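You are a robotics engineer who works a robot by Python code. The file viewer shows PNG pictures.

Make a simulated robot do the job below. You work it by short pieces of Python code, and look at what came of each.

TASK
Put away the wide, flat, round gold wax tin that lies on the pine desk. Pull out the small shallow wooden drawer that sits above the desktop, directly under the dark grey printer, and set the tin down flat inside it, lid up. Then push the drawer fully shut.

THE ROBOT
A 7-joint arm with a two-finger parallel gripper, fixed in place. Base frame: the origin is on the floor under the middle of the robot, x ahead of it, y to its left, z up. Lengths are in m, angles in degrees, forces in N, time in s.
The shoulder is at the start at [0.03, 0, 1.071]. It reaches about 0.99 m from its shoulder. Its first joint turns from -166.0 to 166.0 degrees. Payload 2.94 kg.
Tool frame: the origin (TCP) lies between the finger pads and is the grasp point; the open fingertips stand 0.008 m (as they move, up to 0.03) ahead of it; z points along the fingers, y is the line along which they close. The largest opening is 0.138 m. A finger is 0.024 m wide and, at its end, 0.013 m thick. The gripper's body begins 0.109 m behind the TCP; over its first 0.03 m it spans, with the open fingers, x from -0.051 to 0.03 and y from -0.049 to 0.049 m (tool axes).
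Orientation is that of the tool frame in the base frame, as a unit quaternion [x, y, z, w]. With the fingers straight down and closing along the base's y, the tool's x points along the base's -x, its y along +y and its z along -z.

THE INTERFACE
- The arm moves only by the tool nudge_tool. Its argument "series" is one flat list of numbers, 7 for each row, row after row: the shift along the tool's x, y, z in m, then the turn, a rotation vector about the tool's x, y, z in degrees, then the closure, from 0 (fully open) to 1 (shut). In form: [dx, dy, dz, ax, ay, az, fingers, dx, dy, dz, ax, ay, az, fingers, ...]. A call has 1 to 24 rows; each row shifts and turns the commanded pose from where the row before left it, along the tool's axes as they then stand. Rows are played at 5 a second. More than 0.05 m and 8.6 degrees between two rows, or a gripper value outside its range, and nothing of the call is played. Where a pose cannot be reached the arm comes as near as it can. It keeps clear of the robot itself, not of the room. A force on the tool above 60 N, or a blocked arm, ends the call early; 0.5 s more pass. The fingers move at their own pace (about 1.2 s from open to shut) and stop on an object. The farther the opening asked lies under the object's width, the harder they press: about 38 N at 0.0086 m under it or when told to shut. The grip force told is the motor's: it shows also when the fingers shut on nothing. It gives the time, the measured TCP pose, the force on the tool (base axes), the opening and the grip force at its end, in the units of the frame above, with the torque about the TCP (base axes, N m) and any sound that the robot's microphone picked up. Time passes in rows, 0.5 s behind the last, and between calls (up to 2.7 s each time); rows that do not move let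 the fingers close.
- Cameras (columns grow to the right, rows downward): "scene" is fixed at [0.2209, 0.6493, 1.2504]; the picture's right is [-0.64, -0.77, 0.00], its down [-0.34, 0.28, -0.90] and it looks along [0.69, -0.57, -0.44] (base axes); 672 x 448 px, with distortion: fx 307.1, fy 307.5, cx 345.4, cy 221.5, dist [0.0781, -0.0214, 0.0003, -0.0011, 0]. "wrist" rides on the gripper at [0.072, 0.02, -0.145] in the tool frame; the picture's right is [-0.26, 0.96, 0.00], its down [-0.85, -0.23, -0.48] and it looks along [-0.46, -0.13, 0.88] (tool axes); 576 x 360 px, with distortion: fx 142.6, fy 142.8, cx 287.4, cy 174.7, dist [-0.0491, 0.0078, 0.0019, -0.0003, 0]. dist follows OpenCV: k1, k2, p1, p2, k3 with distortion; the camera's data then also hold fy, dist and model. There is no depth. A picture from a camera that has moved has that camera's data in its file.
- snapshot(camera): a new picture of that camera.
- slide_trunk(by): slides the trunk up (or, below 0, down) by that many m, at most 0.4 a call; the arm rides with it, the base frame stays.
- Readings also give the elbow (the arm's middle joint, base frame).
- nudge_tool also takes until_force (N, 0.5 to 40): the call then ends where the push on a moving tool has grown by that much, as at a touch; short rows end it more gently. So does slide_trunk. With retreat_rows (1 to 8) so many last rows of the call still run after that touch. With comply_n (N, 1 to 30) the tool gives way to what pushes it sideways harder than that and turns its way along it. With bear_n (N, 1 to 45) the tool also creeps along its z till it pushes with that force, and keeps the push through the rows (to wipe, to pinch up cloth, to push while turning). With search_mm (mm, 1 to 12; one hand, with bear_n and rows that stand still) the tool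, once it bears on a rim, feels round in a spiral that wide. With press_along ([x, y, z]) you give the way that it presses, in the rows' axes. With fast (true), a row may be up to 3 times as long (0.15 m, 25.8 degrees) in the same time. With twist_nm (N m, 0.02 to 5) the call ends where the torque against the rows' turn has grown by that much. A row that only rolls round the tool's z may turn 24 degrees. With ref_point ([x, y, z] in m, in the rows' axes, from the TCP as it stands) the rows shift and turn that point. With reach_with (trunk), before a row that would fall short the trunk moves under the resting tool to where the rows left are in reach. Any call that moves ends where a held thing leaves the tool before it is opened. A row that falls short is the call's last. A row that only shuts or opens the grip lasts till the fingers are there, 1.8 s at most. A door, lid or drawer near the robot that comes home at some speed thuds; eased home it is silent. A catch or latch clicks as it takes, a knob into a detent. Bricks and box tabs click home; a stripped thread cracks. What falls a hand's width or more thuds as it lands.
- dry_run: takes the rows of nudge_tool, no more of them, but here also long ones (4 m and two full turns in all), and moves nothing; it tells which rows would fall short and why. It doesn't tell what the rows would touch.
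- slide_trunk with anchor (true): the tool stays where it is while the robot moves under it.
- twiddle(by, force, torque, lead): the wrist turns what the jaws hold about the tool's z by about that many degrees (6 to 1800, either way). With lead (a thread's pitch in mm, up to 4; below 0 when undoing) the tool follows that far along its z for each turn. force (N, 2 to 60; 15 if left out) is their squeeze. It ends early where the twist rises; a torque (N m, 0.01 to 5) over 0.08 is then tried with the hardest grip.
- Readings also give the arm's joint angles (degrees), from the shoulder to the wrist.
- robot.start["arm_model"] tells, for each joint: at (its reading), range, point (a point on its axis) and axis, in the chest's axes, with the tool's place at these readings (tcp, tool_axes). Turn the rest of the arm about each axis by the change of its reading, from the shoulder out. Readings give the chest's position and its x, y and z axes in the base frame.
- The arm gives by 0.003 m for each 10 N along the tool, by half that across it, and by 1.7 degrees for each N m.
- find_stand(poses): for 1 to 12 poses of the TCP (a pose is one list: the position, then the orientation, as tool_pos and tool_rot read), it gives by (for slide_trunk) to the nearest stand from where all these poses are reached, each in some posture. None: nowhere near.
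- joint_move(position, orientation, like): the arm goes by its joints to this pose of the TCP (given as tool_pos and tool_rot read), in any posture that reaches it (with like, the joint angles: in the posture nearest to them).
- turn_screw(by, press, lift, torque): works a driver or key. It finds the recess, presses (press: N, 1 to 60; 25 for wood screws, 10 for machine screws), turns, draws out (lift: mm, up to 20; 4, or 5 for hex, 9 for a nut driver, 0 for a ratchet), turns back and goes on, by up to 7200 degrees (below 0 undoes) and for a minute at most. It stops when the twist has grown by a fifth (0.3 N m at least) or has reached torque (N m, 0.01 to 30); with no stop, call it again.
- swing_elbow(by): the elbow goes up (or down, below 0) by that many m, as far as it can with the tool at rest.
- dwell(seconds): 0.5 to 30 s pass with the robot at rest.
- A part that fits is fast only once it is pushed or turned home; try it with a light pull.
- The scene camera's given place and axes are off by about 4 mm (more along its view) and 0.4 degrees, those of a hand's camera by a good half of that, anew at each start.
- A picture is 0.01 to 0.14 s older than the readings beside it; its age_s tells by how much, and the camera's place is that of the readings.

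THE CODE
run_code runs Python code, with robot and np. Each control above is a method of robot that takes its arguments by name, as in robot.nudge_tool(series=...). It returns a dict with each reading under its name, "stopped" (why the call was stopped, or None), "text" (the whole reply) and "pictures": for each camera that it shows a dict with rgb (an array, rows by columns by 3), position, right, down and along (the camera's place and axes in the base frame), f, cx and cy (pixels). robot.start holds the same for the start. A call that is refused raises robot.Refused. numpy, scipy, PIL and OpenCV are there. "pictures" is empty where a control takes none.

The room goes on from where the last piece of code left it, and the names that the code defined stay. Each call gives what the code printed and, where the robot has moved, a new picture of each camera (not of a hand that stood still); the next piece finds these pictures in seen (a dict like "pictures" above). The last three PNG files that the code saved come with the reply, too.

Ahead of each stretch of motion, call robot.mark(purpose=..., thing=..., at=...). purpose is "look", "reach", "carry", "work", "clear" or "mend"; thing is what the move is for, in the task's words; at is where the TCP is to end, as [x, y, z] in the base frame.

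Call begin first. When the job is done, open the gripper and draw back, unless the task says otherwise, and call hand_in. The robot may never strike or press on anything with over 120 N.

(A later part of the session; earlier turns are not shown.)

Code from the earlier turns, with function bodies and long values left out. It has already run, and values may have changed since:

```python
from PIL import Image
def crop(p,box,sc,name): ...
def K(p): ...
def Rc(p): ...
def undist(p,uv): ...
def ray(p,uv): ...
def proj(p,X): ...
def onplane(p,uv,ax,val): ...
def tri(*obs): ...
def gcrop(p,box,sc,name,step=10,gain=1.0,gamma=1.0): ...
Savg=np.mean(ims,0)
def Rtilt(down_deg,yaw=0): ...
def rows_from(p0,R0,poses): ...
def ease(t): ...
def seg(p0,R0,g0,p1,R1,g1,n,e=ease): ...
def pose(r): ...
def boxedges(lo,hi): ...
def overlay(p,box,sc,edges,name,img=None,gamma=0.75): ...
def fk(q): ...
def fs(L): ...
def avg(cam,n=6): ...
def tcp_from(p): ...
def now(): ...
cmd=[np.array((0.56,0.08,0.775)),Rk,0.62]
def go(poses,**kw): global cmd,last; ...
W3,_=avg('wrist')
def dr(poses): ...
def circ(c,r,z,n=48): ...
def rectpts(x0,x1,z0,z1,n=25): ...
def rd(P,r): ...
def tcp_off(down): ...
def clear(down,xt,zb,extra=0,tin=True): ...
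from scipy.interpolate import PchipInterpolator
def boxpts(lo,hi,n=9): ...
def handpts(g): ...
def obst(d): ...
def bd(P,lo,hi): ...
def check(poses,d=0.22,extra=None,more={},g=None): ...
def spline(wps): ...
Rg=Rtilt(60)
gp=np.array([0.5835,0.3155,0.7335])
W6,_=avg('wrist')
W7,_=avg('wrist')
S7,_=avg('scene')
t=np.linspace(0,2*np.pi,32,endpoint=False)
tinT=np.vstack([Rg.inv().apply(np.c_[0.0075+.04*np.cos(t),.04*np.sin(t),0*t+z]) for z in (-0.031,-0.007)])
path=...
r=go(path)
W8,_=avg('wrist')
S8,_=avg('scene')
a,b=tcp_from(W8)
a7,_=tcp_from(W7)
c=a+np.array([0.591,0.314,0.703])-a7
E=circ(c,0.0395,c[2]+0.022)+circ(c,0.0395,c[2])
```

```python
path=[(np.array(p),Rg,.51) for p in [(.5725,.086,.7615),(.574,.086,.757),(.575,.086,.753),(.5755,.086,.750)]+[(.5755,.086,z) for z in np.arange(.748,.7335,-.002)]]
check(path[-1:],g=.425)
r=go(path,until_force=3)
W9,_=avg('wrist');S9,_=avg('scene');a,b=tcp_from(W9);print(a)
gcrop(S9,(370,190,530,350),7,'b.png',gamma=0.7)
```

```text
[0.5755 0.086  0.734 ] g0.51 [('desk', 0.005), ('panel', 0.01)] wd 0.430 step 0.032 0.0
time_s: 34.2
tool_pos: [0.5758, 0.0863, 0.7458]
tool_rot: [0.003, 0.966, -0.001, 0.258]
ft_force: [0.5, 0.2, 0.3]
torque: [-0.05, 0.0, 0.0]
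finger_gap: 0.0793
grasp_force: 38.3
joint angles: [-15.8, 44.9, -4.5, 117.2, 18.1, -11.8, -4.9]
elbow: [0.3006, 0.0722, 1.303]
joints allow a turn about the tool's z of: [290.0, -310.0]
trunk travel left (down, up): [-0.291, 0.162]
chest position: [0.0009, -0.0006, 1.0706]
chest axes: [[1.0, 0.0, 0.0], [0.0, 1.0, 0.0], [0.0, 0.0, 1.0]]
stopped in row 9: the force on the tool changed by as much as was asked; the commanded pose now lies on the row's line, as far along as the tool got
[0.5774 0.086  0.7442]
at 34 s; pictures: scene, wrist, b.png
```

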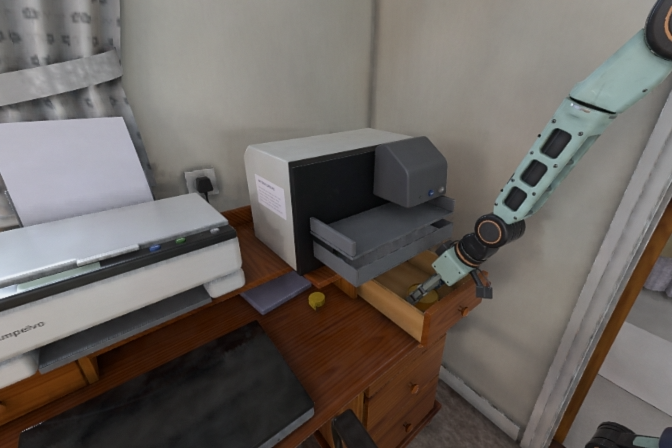

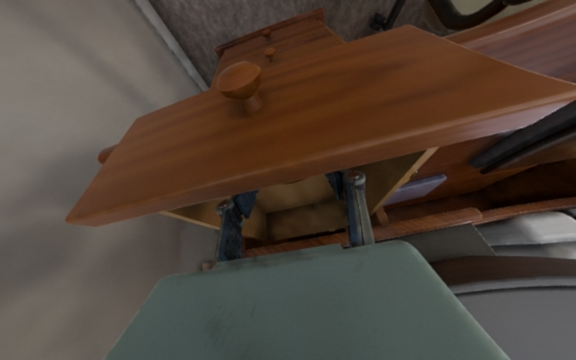

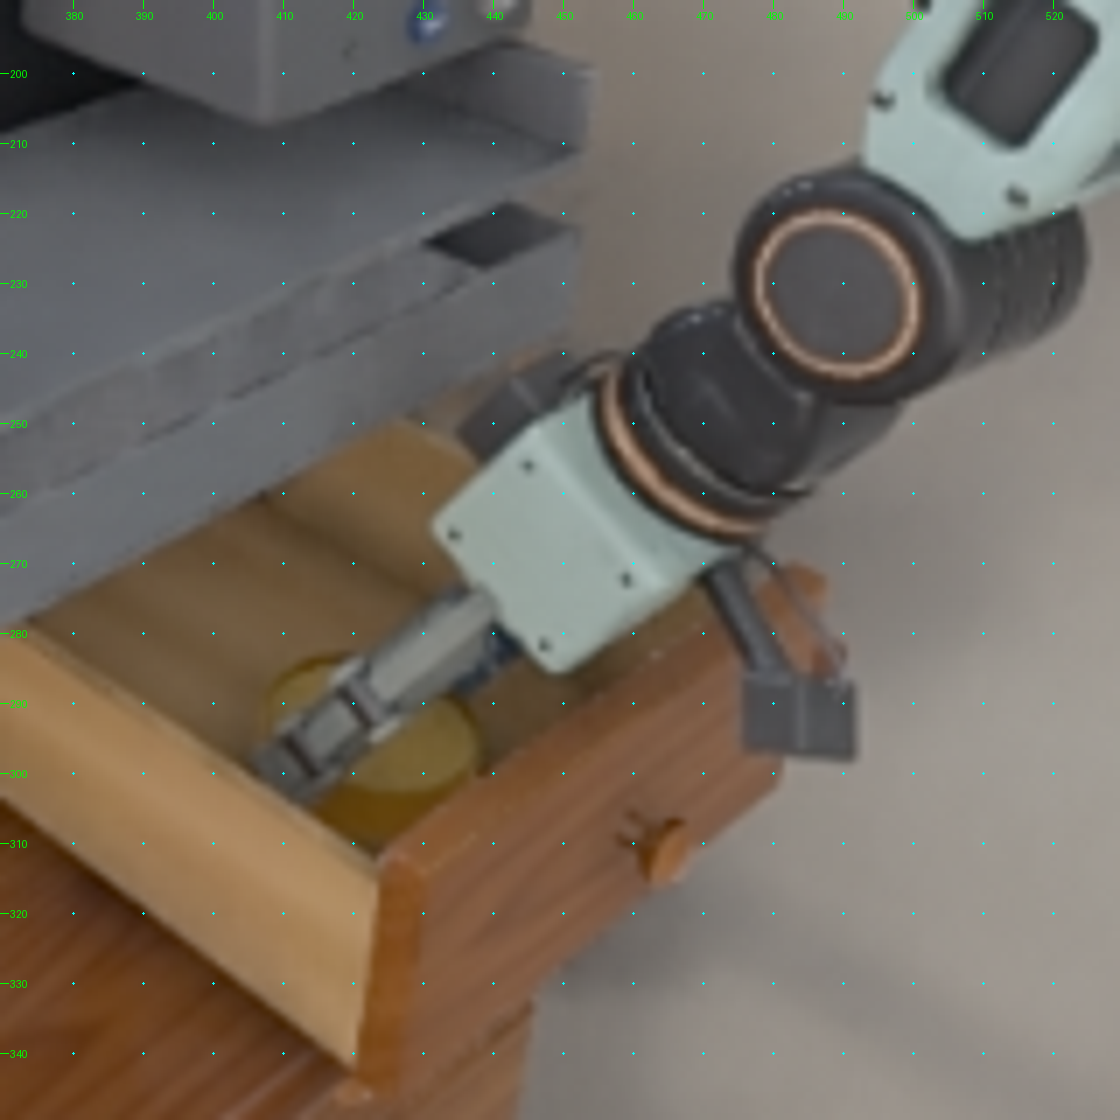

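```python
cmd[0]=np.array([0.5757,0.086,0.745]);cmd[1]=Rg
pathA=spline([(0,*cmd[0],60,0,.27),(4,.546,.086,.812,60,0,.27),(7,.510,.086,.856,60,0,.35),(10,.455,.086,.846,60,0,.55),(15,.447,.0858,.775,58,0,.6)])
check(pathA,more=dict(tin=((.545,.047,.713),(.623,.125,.736))))
tipc=np.array([-.0115,0,.026])
def pushpose(x,down,z=0.758):
    R=Rtilt(down);return (np.array([x,.0858,z])-R.apply(tipc),R,.6)
print(pathA[-1][0]+pathA[-1][1].apply(tipc))
f=PchipInterpolator([-1,0,4,12,20,24,25],np.array([[.471,58],[.471,58],[.489,57],[.575,38],[.668,21],[.690,20],[.690,20]]))
pathB=[pushpose(*v) for v in f(np.arange(1,25))]
for p in pathB: 
    x=(p[0]+p[1].apply(tipc))[0]; P=p[1].apply(handpts(.6))+p[0];O=obst(min(.22,.705-x));print(p[0],round(x,3),[round(bd(P,*O[k]),3) for k in ('panel','knob','tray','desk','shelf')])
dr(pathA+pathB[2::3])
```

```text
[0.5728 0.086  0.7525] g0.27 [('tin', 0.012), ('panel', 0.02)] wd 0.424 step 0.008 0.0
[0.5655 0.086  0.7707] g0.27 [('tin', 0.017), ('panel', 0.023)] wd 0.414 step 0.020 0.0
[0.5559 0.086  0.7928] g0.27 [('panel', 0.026), ('wallR', 0.028)] wd 0.401 step 0.024 0.0
[0.546 0.086 0.812] g0.27 [('panel', 0.027), ('wallR', 0.034)] wd 0.390 step 0.022 0.0
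[0.5358 0.086  0.8303] g0.28 [('panel', 0.029), ('tray', 0.043)] wd 0.380 step 0.021 0.0
[0.5237 0.086  0.8481] g0.31 [('panel', 0.03), ('tray', 0.047)] wd 0.368 step 0.021 0.0
[0.51  0.086 0.856] g0.35 [('panel', 0.03), ('tray', 0.057)] wd 0.355 step 0.016 0.0
[0.49   0.086  0.8545] g0.41 [('panel', 0.026), ('wallL', 0.066)] wd 0.336 step 0.020 0.0
[0.4674 0.086  0.8509] g0.50 [('panel', 0.026), ('knob', 0.062)] wd 0.314 step 0.023 0.0
[0.455 0.086 0.846] g0.55 [('panel', 0.027), ('knob', 0.055)] wd 0.302 step 0.013 0.0
[0.4521 0.086  0.8353] g0.57 [('panel', 0.018), ('knob', 0.044)] wd 0.298 step 0.011 0.2
[0.4499 0.0859 0.8173] g0.58 [('panel', 0.011), ('knob', 0.029)] wd 0.294 step 0.018 0.5
[0.4483 0.0859 0.7975] g0.59 [('panel', 0.013), ('knob', 0.017)] wd 0.293 step 0.020 0.6
[0.4473 0.0858 0.7816] g0.60 [('panel', 0.013), ('knob', 0.015)] wd 0.293 step 0.016 0.5
[0.447  0.0858 0.775 ] g0.60 [('panel', 0.014), ('knob', 0.015)] wd 0.293 step 0.007 0.2
[0.4705 0.0858 0.759 ]
[0.4491 0.0858 0.7739] 0.473 [0.012, 0.015, 0.146, 0.066, 0.221]
[0.4534 0.0858 0.7738] 0.477 [0.007, 0.015, 0.143, 0.064, 0.217]
[0.4591 0.0858 0.7737] 0.483 [0.001, 0.015, 0.138, 0.06, 0.211]
[0.4652 0.0858 0.7735] 0.489 [-0.001, 0.015, 0.133, 0.057, 0.205]
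[0.4721 0.0858 0.7732] 0.496 [-0.001, 0.015, 0.128, 0.053, 0.198]
[0.4806 0.0858 0.7724] 0.505 [-0.001, 0.015, 0.122, 0.047, 0.19]
[0.4904 0.0858 0.7714] 0.515 [-0.001, 0.015, 0.115, 0.042, 0.18]
[0.5012 0.0858 0.7702] 0.527 [-0.001, 0.015, 0.108, 0.039, 0.168]
[0.5127 0.0858 0.7689] 0.539 [-0.001, 0.015, 0.102, 0.038, 0.157]
[0.5245 0.0858 0.7675] 0.551 [-0.001, 0.015, 0.096, 0.037, 0.145]
[0.5362 0.0858 0.7661] 0.563 [-0.001, 0.015, 0.091, 0.037, 0.134]
[0.5474 0.0858 0.7649] 0.575 [-0.001, 0.015, 0.086, 0.036, 0.123]
[0.5589 0.0858 0.7638] 0.587 [-0.001, 0.015, 0.081, 0.036, 0.112]
[0.5713 0.0858 0.7625] 0.599 [-0.001, 0.015, 0.077, 0.035, 0.1]
[0.5842 0.0858 0.7612] 0.612 [-0.001, 0.015, 0.071, 0.034, 0.089]
[0.5971 0.0858 0.7599] 0.625 [-0.001, 0.015, 0.063, 0.034, 0.078]
[0.6096 0.0858 0.7587] 0.638 [-0.001, 0.015, 0.055, 0.033, 0.068]
[0.6211 0.0858 0.7577] 0.65 [-0.001, 0.015, 0.048, 0.033, 0.06]
[0.6313 0.0858 0.757 ] 0.66 [-0.001, 0.015, 0.043, 0.033, 0.054]
[0.6396 0.0858 0.7566] 0.668 [-0.001, 0.015, 0.037, 0.033, 0.05]
[0.6471 0.0858 0.7564] 0.675 [-0.001, 0.015, 0.032, 0.026, 0.047]
[0.6542 0.0858 0.7562] 0.683 [-0.001, 0.015, 0.028, 0.019, 0.042]
[0.6595 0.0858 0.7561] 0.688 [-0.001, 0.015, 0.026, 0.014, 0.039]
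[0.6616 0.0858 0.7561] 0.69 [-0.001, 0.015, 0.025, 0.013, 0.038]
every row is in reach
at 34 s; pictures: scene, wrist
```

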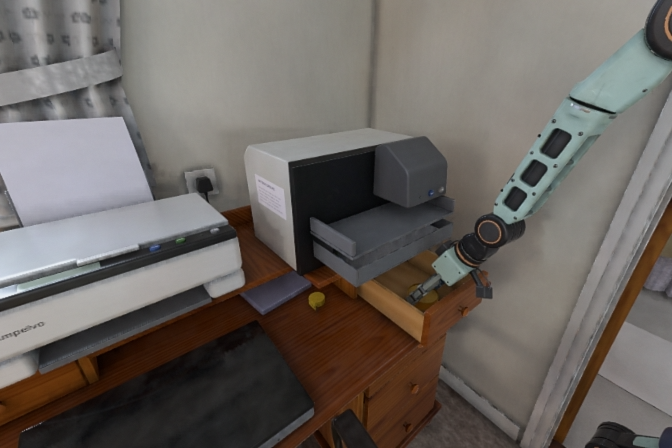

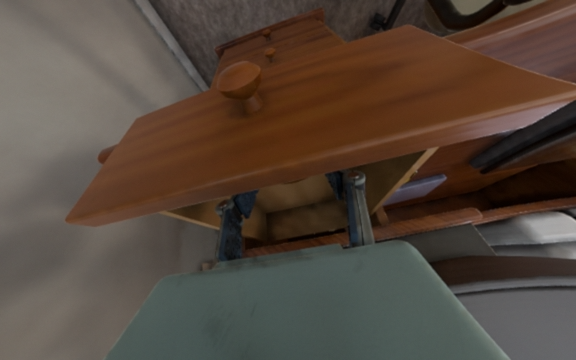

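```python
robot.mark(purpose='clear',thing='gold wax tin',at=[0.512,0.086,0.855])
r=go([(cmd[0],cmd[1],0.27)])
r=go(spline([(0,*cmd[0],60,0,.27),(4,.546,.086,.812,60,0,.27),(7,.512,.086,.855,60,0,.33)]))
W10,_=avg('wrist');S10,_=avg('scene');a,b=tcp_from(W10);print(a)
E=circ((0.583,0.086),0.0395,0.736)+circ((0.583,0.086),0.0395,0.714)
overlay(W10,(210,70,380,210),7,E,'a.png')
overlay(S10,(370,230,510,350),8,E,'b.png')
```

```text
time_s: 35.0
tool_pos: [0.5758, 0.0863, 0.7457]
tool_rot: [0.003, 0.966, -0.001, 0.258]
ft_force: [0.1, 0.7, 0.2]
mean force: [-0.07, -0.04, -0.18]
torque: [0.02, -0.01, -0.01]
finger_gap: 0.1
grasp_force: 0.1
joint angles: [-15.8, 44.9, -4.5, 117.2, 18.1, -11.8, -4.9]
elbow: [0.3006, 0.0722, 1.303]
joints allow a turn about the tool's z of: [290.0, -310.0]
trunk travel left (down, up): [-0.291, 0.162]
chest position: [0.0009, -0.0006, 1.0707]
chest axes: [[1.0, 0.0, 0.0], [0.0, 1.0, 0.0], [0.0, 0.0, 1.0]]
time_s: 36.8
tool_pos: [0.5101, 0.0858, 0.8543]
tool_rot: [0.002, 0.965, 0.001, 0.261]
ft_force: [0.5, -0.8, -0.2]
torque: [0.0, -0.04, -0.01]
finger_gap: 0.0929
grasp_force: 0.0
joint angles: [-28.1, 23.7, -15.5, 131.5, 22.0, -4.0, -6.6]
elbow: [0.1868, 0.0744, 1.3868]
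joints allow a turn about the tool's z of: [240.0, -280.0]
trunk travel left (down, up): [-0.291, 0.162]
chest position: [0.0007, -0.0006, 1.0707]
chest axes: [[1.0, 0.0, 0.0003], [0.0, 1.0, -0.0001], [-0.0003, 0.0001, 1.0]]
[0.5119 0.0862 0.8513]
at 37 s; pictures: scene, wrist, a.png, b.png
```

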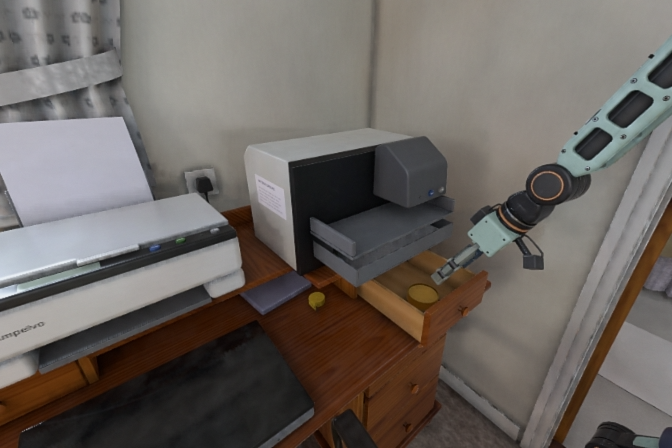

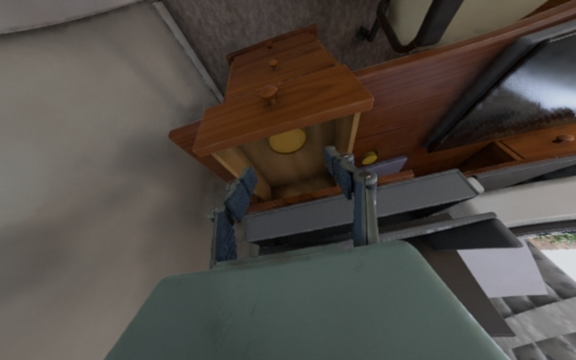

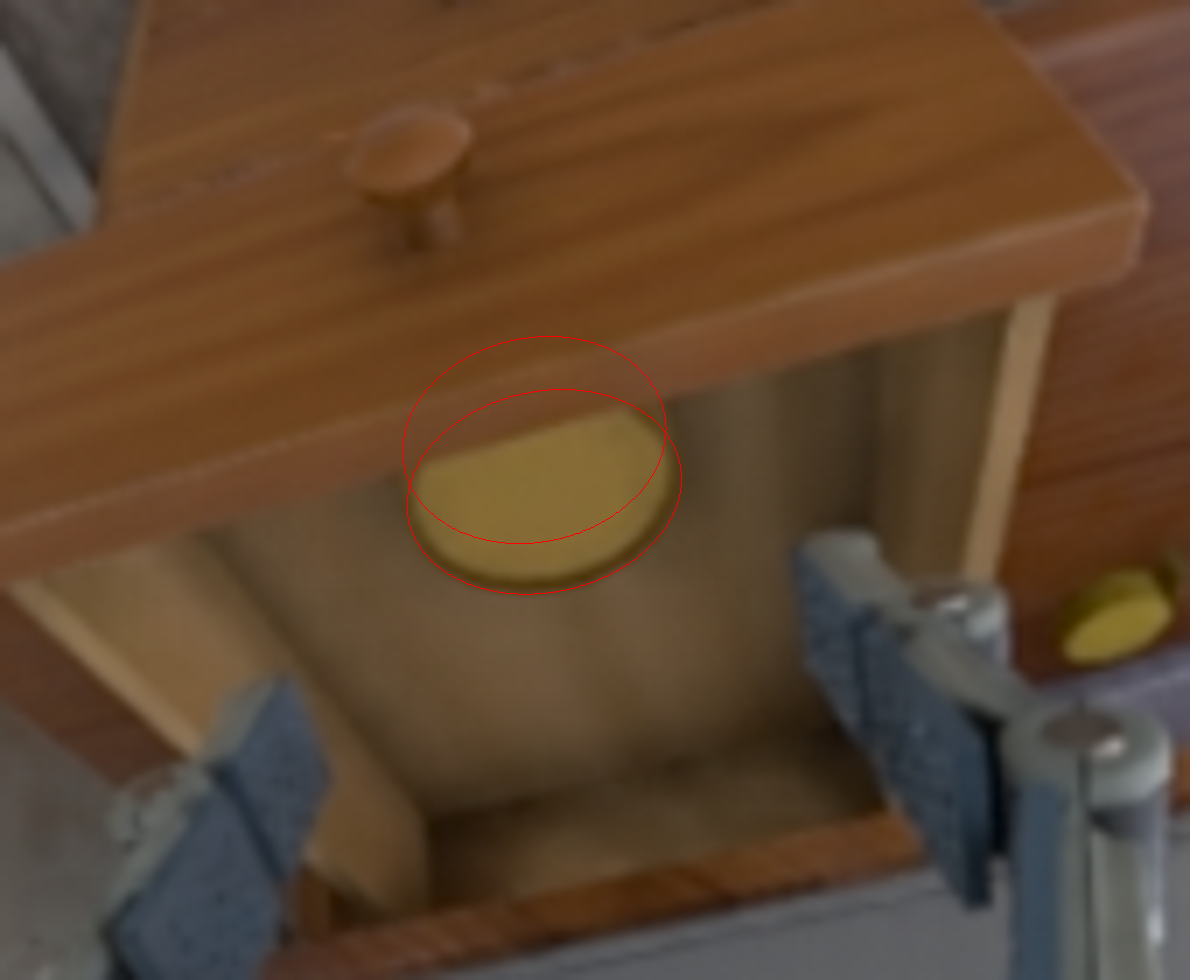

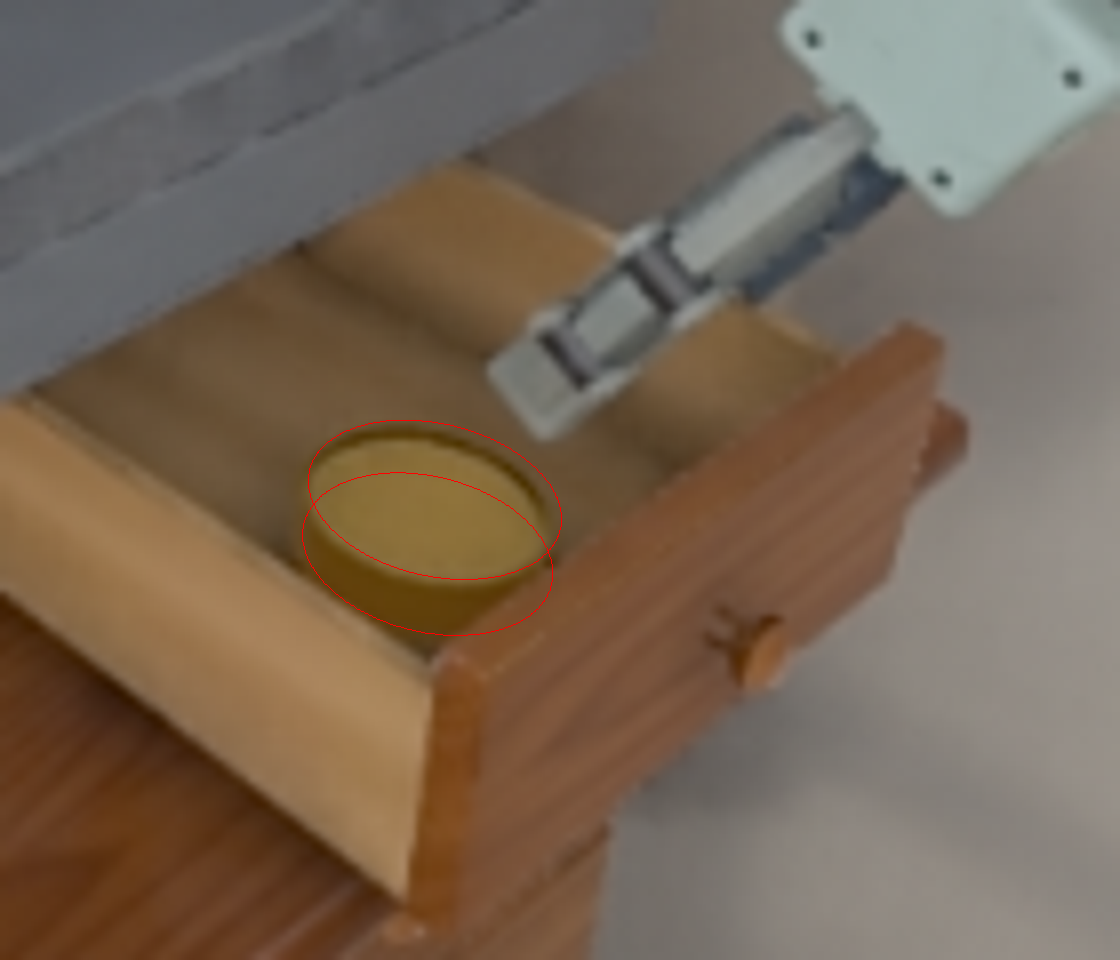

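```python
path=spline([(0,*cmd[0],60,0,.33),(4,.454,.086,.847,60,0,.55),(9,.447,.0858,.776,58,0,.6)])
check(path)
robot.mark(purpose='reach',thing='front of the small shallow wooden drawer',at=[0.447,0.086,0.776])
r=go(path)
W11,_=avg('wrist');S11,_=avg('scene');a,b=tcp_from(W11);print(a)
gcrop(W11,(210,100,380,240),7,'a.png',gamma=.7)
f=PchipInterpolator([-1,0,4,12,20,24,25],np.array([[.4705,58],[.4705,58],[.489,57],[.575,39],[.664,23],[.686,22],[.686,22]]))
pathB=[pushpose(*v,z=0.76) for v in f(np.arange(1,25))]
dr(pathB)
```

```text
[0.5034 0.086  0.8544] g0.36 [('panel', 0.027), ('wallR', 0.063)] wd 0.349 step 0.009 0.0
[0.4843 0.086  0.8527] g0.43 [('panel', 0.024), ('knob', 0.066)] wd 0.330 step 0.019 0.0
[0.4645 0.086  0.8502] g0.51 [('panel', 0.026), ('knob', 0.061)] wd 0.311 step 0.020 0.0
[0.454 0.086 0.847] g0.55 [('panel', 0.028), ('knob', 0.056)] wd 0.301 step 0.011 0.0
[0.4516 0.086  0.8374] g0.57 [('panel', 0.02), ('knob', 0.047)] wd 0.297 step 0.010 0.2
[0.4496 0.0859 0.8196] g0.58 [('panel', 0.012), ('knob', 0.03)] wd 0.294 step 0.018 0.5
[0.4482 0.0859 0.7994] g0.59 [('panel', 0.013), ('knob', 0.018)] wd 0.292 step 0.020 0.6
[0.4473 0.0858 0.7828] g0.60 [('panel', 0.013), ('knob', 0.015)] wd 0.293 step 0.017 0.5
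[0.447  0.0858 0.776 ] g0.60 [('panel', 0.014), ('knob', 0.015)] wd 0.293 step 0.007 0.2
time_s: 38.9
tool_pos: [0.4458, 0.0873, 0.7753]
tool_rot: [0.003, 0.961, -0.001, 0.276]
ft_force: [-0.2, -0.4, -0.6]
torque: [0.03, 0.01, 0.0]
finger_gap: 0.0568
grasp_force: 0.2
joint angles: [-22.2, 33.4, -4.7, 142.6, 16.2, -27.4, 2.7]
elbow: [0.2422, 0.0844, 1.3553]
joints allow a turn about the tool's z of: [270.0, -300.0]
trunk travel left (down, up): [-0.291, 0.162]
chest position: [0.0009, -0.0006, 1.0707]
chest axes: [[1.0, 0.0, -0.0001], [0.0, 1.0, 0.0], [0.0001, 0.0, 1.0]]
[0.4467 0.0876 0.7726]
every row is in reach
at 39 s; pictures: scene, wrist, a.png
```

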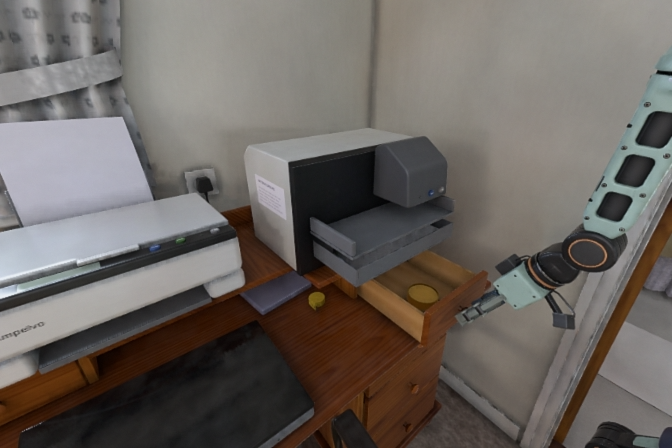

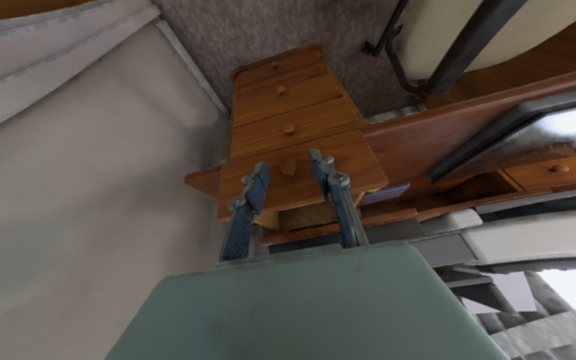

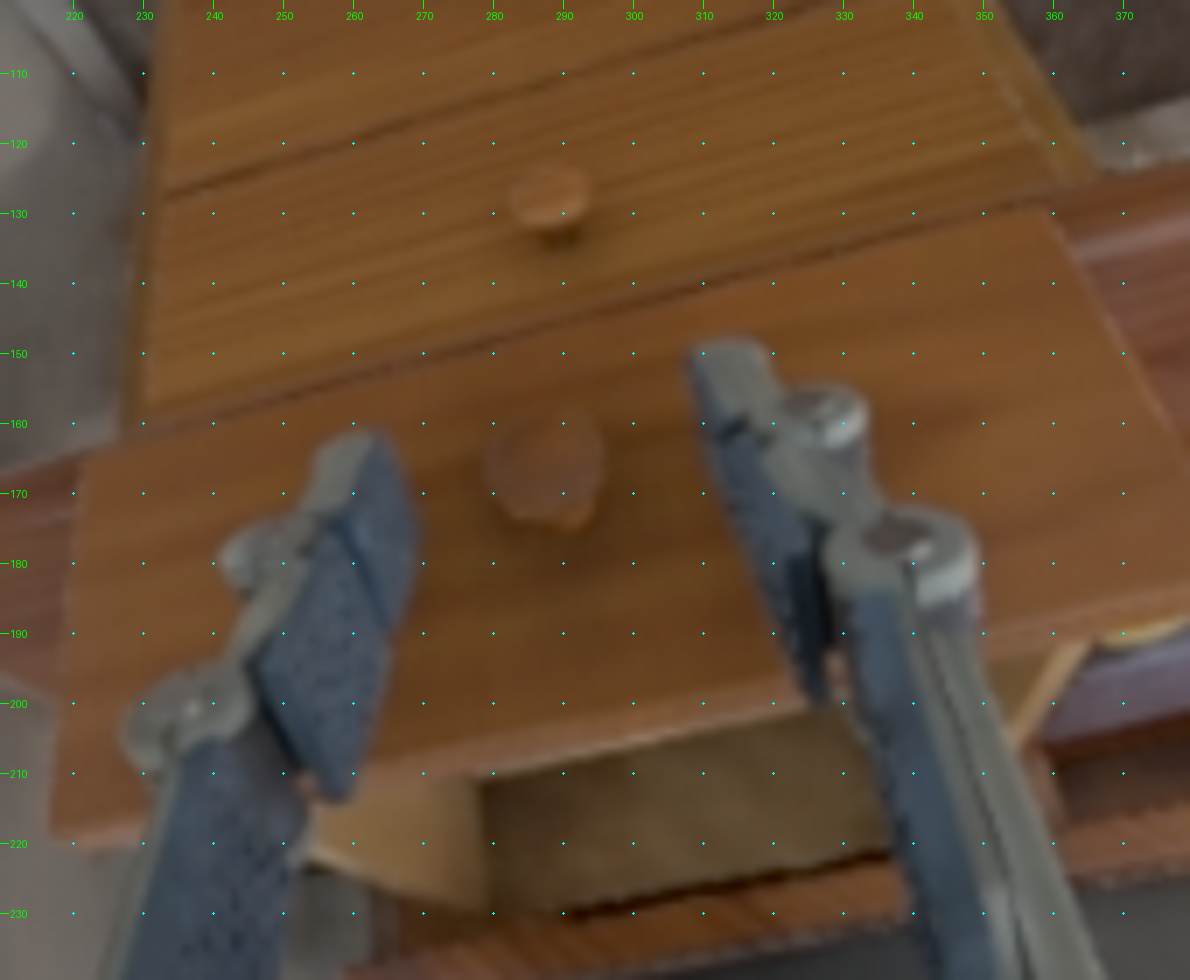

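```python
robot.mark(purpose='work',thing='small shallow wooden drawer (push shut)',at=[0.679,0.086,0.759])
r=go(pathB)
W12,_=avg('wrist');S12,_=avg('scene');a,b=tcp_from(W12);print(a)
gcrop(W12,(180,85,410,245),5,'a.png',gamma=.6)
gcrop(S12,(350,220,510,340),7,'b.png',gamma=.7)
```

```text
time_s: 44.2
tool_pos: [0.6554, 0.0862, 0.7597]
tool_rot: [0.001, 0.828, 0.001, 0.56]
ft_force: [-0.9, -1.2, 0.0]
torque: [-0.01, 0.02, 0.02]
finger_gap: 0.055
grasp_force: 0.1
joint angles: [-19.3, 62.5, -6.7, 115.4, 14.0, -64.4, 5.9]
elbow: [0.3497, 0.1072, 1.2047]
joints allow a turn about the tool's z of: [260.0, -220.0]
trunk travel left (down, up): [-0.291, 0.162]
chest position: [0.0009, -0.0006, 1.0707]
chest axes: [[1.0, 0.0, 0.0], [0.0, 1.0, 0.0], [0.0, 0.0, 1.0]]
[0.6568 0.0854 0.7574]
at 44 s; pictures: scene, wrist, a.png, b.png
```

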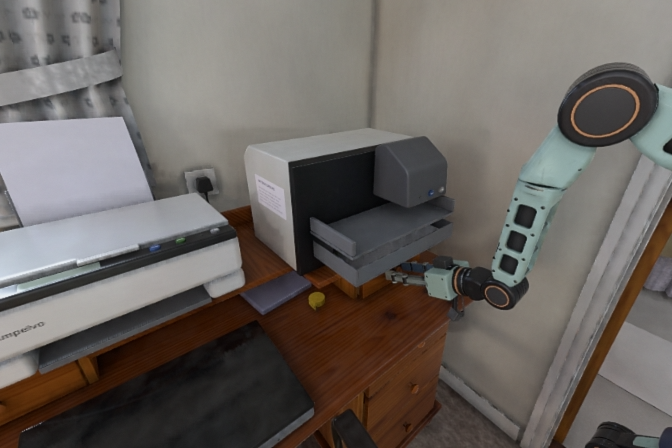

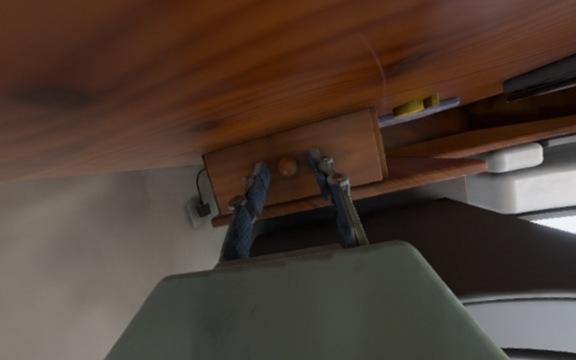

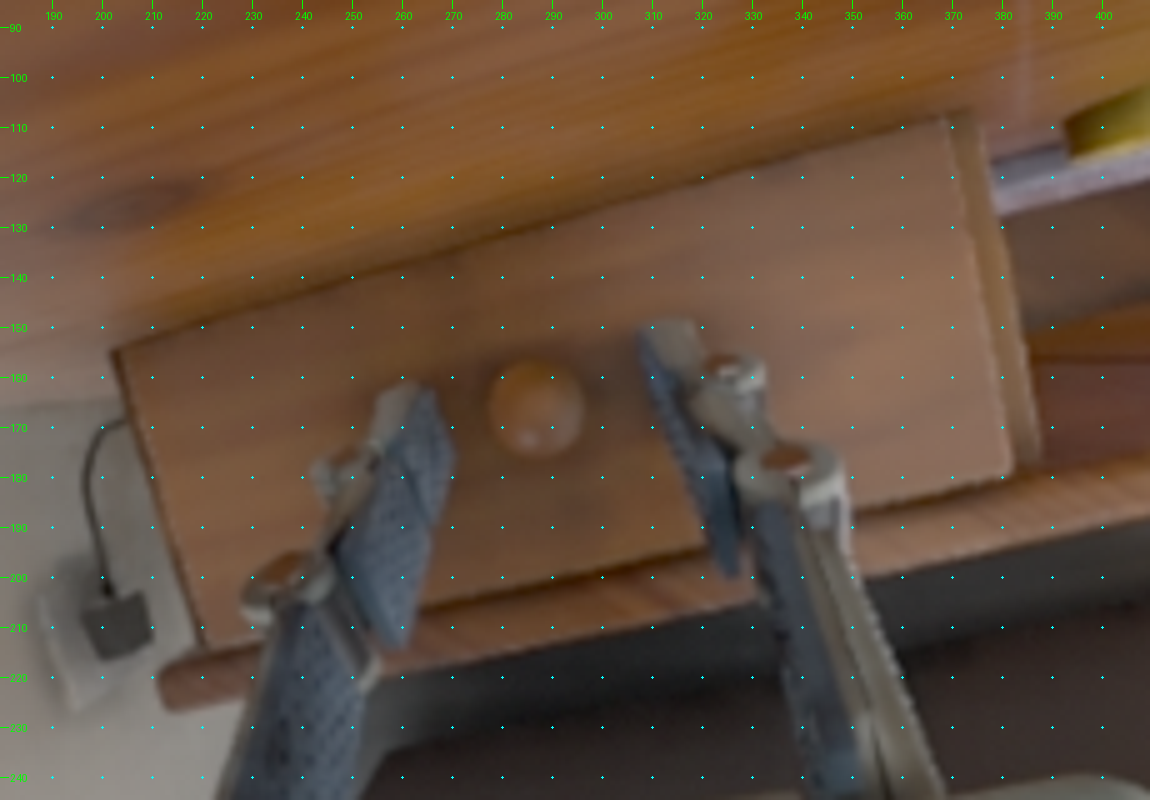

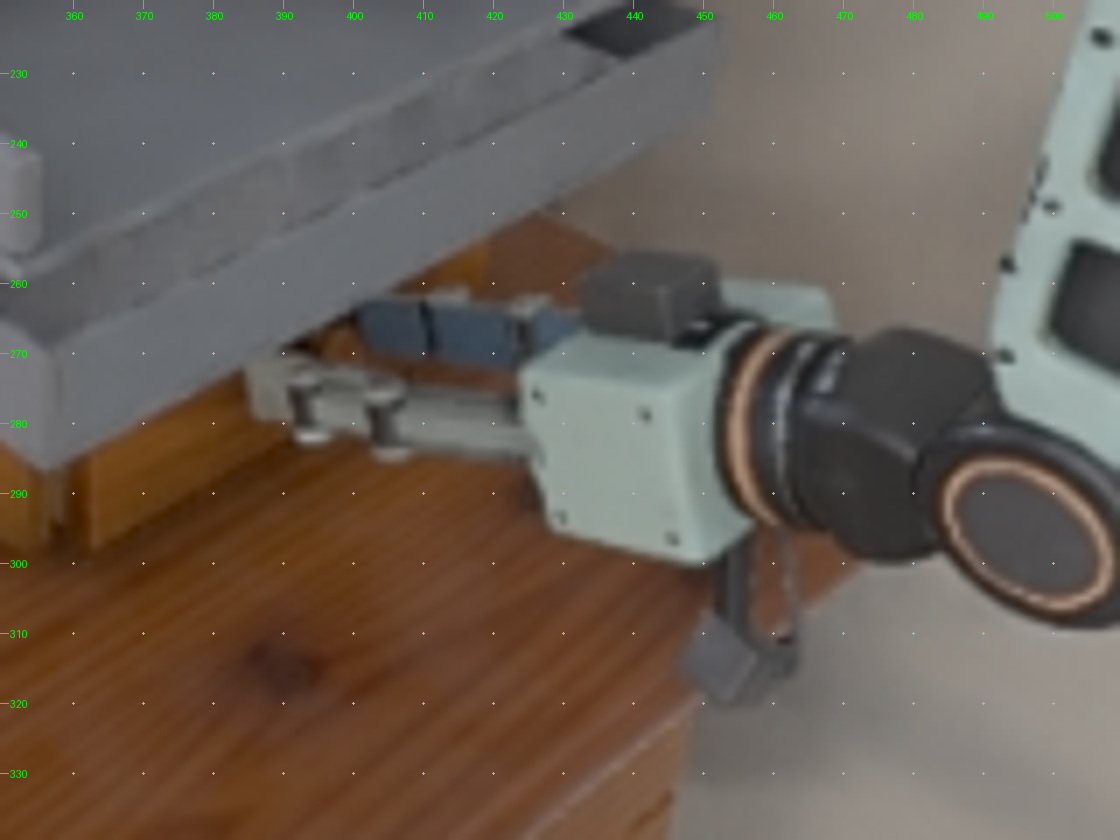

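```python
xs=np.cumsum([.004]*4+[.002]*8)
r=go([(cmd[0]+[x,0,0],cmd[1],.6) for x in xs],until_force=10)
W13,_=avg('wrist');S13,_=avg('scene');a,b=tcp_from(W13);print(a)
gcrop(W13,(180,85,410,245),5,'a.png',gamma=.6)
gcrop(W3,(180,85,410,245),5,'b.png',gamma=.6)
both=np.hstack([Savg[265:310,335:390],S13['rgb'][265:310,335:390]])
Image.fromarray((255*(both/255)**.6).astype(np.uint8)).resize((1320,540),Image.BICUBIC).save('c.png')
```

```text
time_s: 46.2
tool_pos: [0.6719, 0.0829, 0.7603]
tool_rot: [0.001, 0.829, 0.001, 0.559]
ft_force: [-0.5, 0.2, 0.3]
torque: [0.0, 0.0, 0.01]
finger_gap: 0.055
grasp_force: 0.2
joint angles: [-18.6, 62.7, -7.0, 112.8, 13.3, -61.9, 5.6]
elbow: [0.3517, 0.1061, 1.2086]
joints allow a turn about the tool's z of: [270.0, -220.0]
trunk travel left (down, up): [-0.291, 0.162]
chest position: [0.0009, -0.0006, 1.0707]
chest axes: [[1.0, 0.0, 0.0001], [0.0, 1.0, 0.0], [-0.0001, 0.0, 1.0]]
heard: thud
stopped in row 8: the force on the tool changed by as much as was asked; the commanded pose now lies on the row's line, as far along as the tool got
[0.6731 0.0836 0.7593]
at 46 s; pictures: scene, wrist, a.png, b.png, c.png
```

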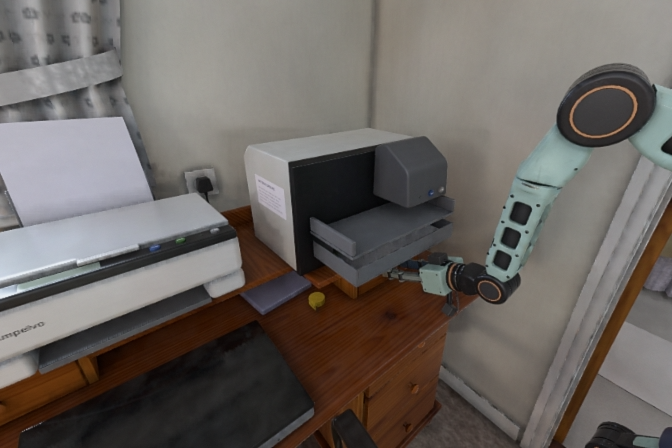

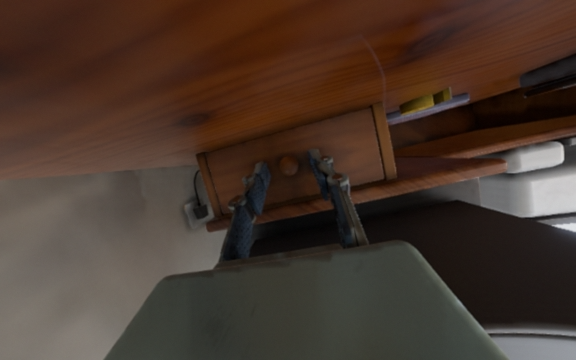

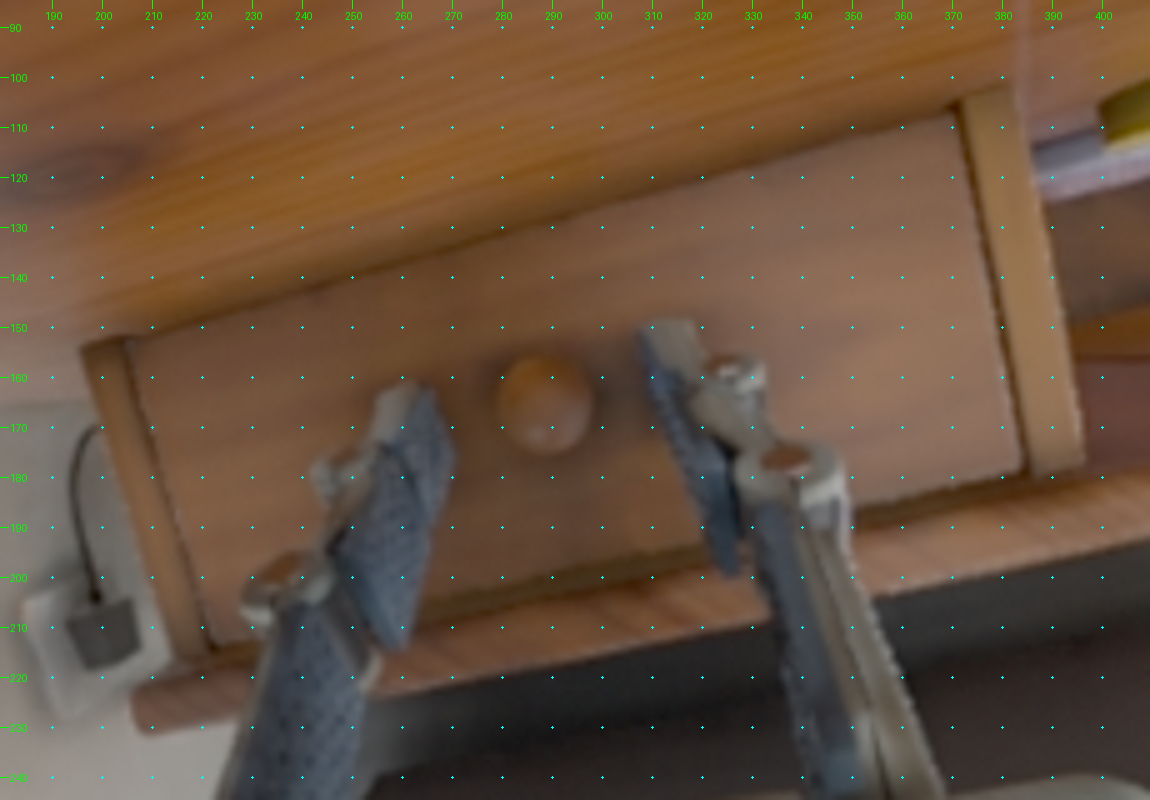

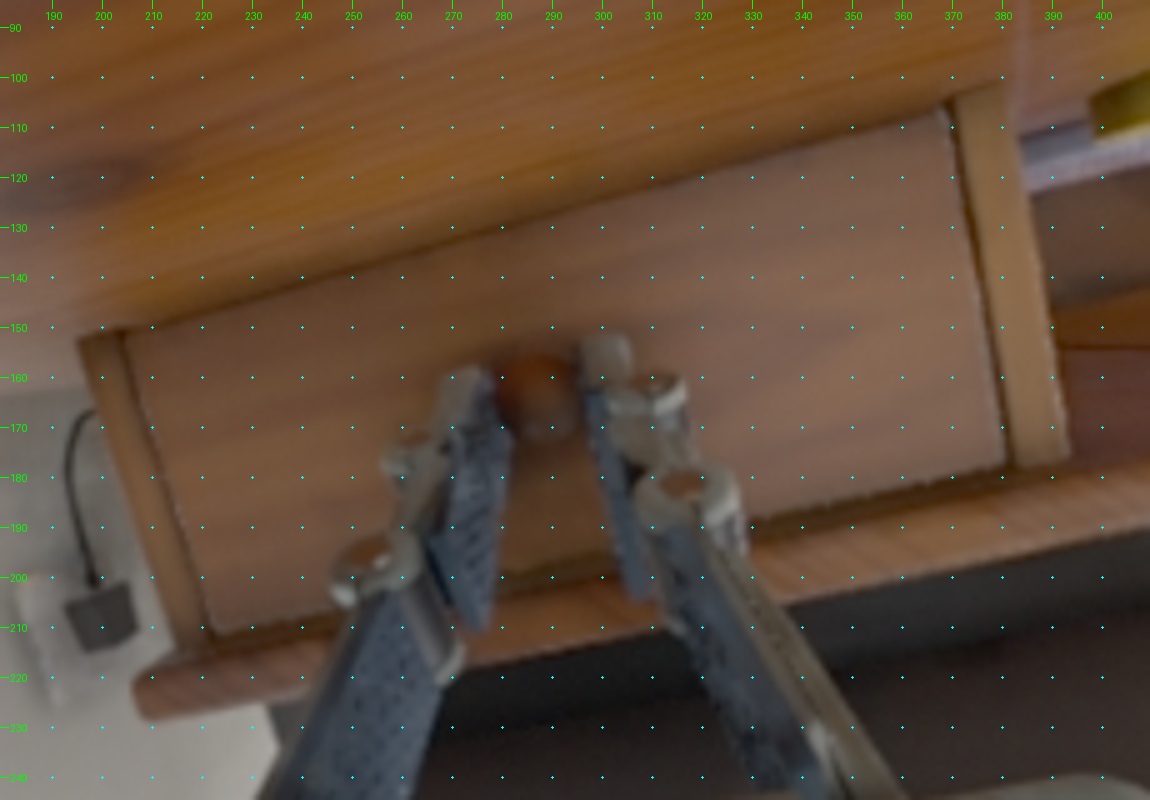

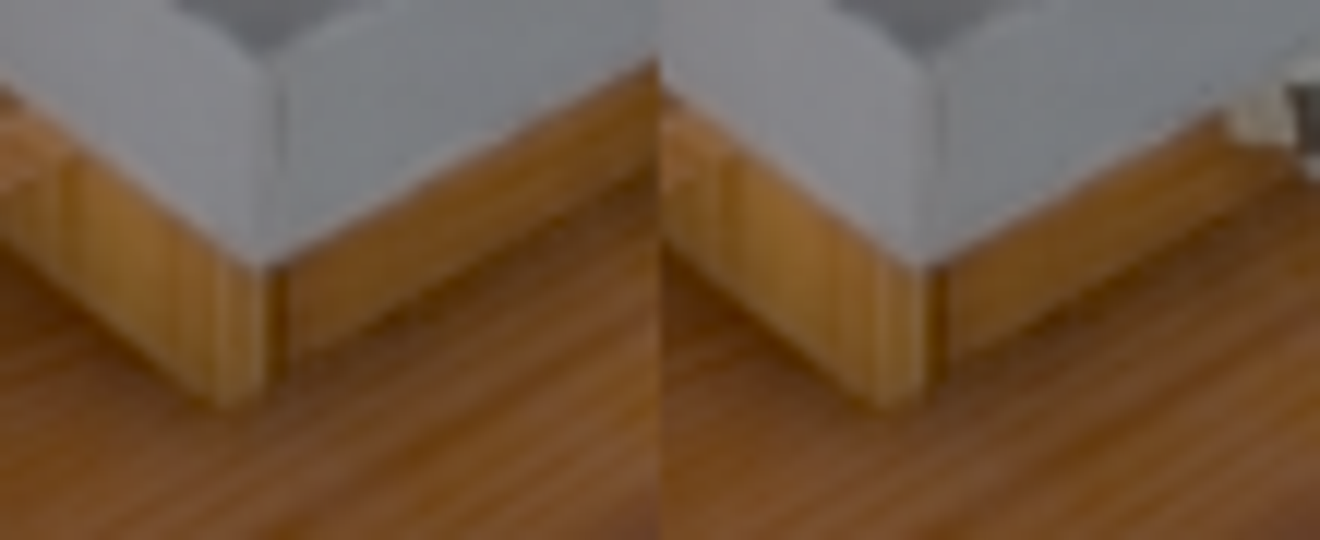

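```python
path=spline([(0,*cmd[0],22,0,.6),(4,.61,.085,.765,23,0,.4),(10,.51,.09,.81,32,0,0)])
check(path,d=0);t=dr(path)
if 'every row' in t['text']:
    robot.mark(purpose='clear',thing='small shallow wooden drawer',at=[0.51,0.09,0.81])
    r=go(path)
W14,_=avg('wrist');S14,_=avg('scene')
both=np.vstack([Savg[245:315,295:440],S14['rgb'][245:315,295:440]])
Image.fromarray((255*(both/255)**.6).astype(np.uint8)).resize((1160,1120),Image.BICUBIC).save('a.png')
D=np.abs(S14['rgb']*Savg[:250,:400].mean()/S14['rgb'][:250,:400].mean()-Savg).mean(2)
Image.fromarray(np.clip(D*8,0,255).astype(np.uint8)).resize((1344,896)).save('b.png')
```

```text
[0.6662 0.0837 0.7597] g0.58 [('panel', 0.01), ('knob', 0.015)] wd 0.445 step 0.007 0.1
[0.6496 0.084  0.761 ] g0.53 [('knob', 0.019), ('tray', 0.024)] wd 0.430 step 0.017 0.2
[0.629  0.0845 0.7628] g0.46 [('knob', 0.033), ('desk', 0.04)] wd 0.412 step 0.021 0.3
[0.61  0.085 0.765] g0.40 [('desk', 0.042), ('knob', 0.052)] wd 0.394 step 0.019 0.4
[0.5914 0.0857 0.7699] g0.33 [('desk', 0.048), ('tray', 0.069)] wd 0.376 step 0.019 1.0
[0.5697 0.0867 0.7787] g0.25 [('desk', 0.057), ('tray', 0.069)] wd 0.353 step 0.023 1.7
[0.5479 0.0879 0.7892] g0.16 [('tray', 0.068), ('desk', 0.069)] wd 0.329 step 0.024 2.1
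[0.5287 0.0889 0.7994] g0.08 [('tray', 0.073), ('desk', 0.08)] wd 0.309 step 0.022 2.0
[0.5152 0.0897 0.807 ] g0.02 [('tray', 0.076), ('desk', 0.089)] wd 0.295 step 0.016 1.5
[0.51 0.09 0.81] g0.00 [('tray', 0.078), ('desk', 0.093)] wd 0.289 step 0.006 0.6
every row is in reach
time_s: 48.6
tool_pos: [0.507, 0.0925, 0.8099]
tool_rot: [0.002, 0.873, -0.002, 0.488]
ft_force: [-0.3, 0.2, -0.2]
torque: [-0.01, -0.01, -0.03]
finger_gap: 0.138
grasp_force: 0.1
joint angles: [-23.8, 44.6, -2.9, 143.1, 19.3, -64.9, 5.2]
elbow: [0.283, 0.1117, 1.3041]
joints allow a turn about the tool's z of: [270.0, -300.0]
trunk travel left (down, up): [-0.291, 0.162]
chest position: [0.0009, -0.0006, 1.0707]
chest axes: [[1.0, 0.0, 0.0001], [0.0, 1.0, 0.0], [-0.0001, 0.0, 1.0]]
at 49 s; pictures: scene, wrist, a.png, b.png
```

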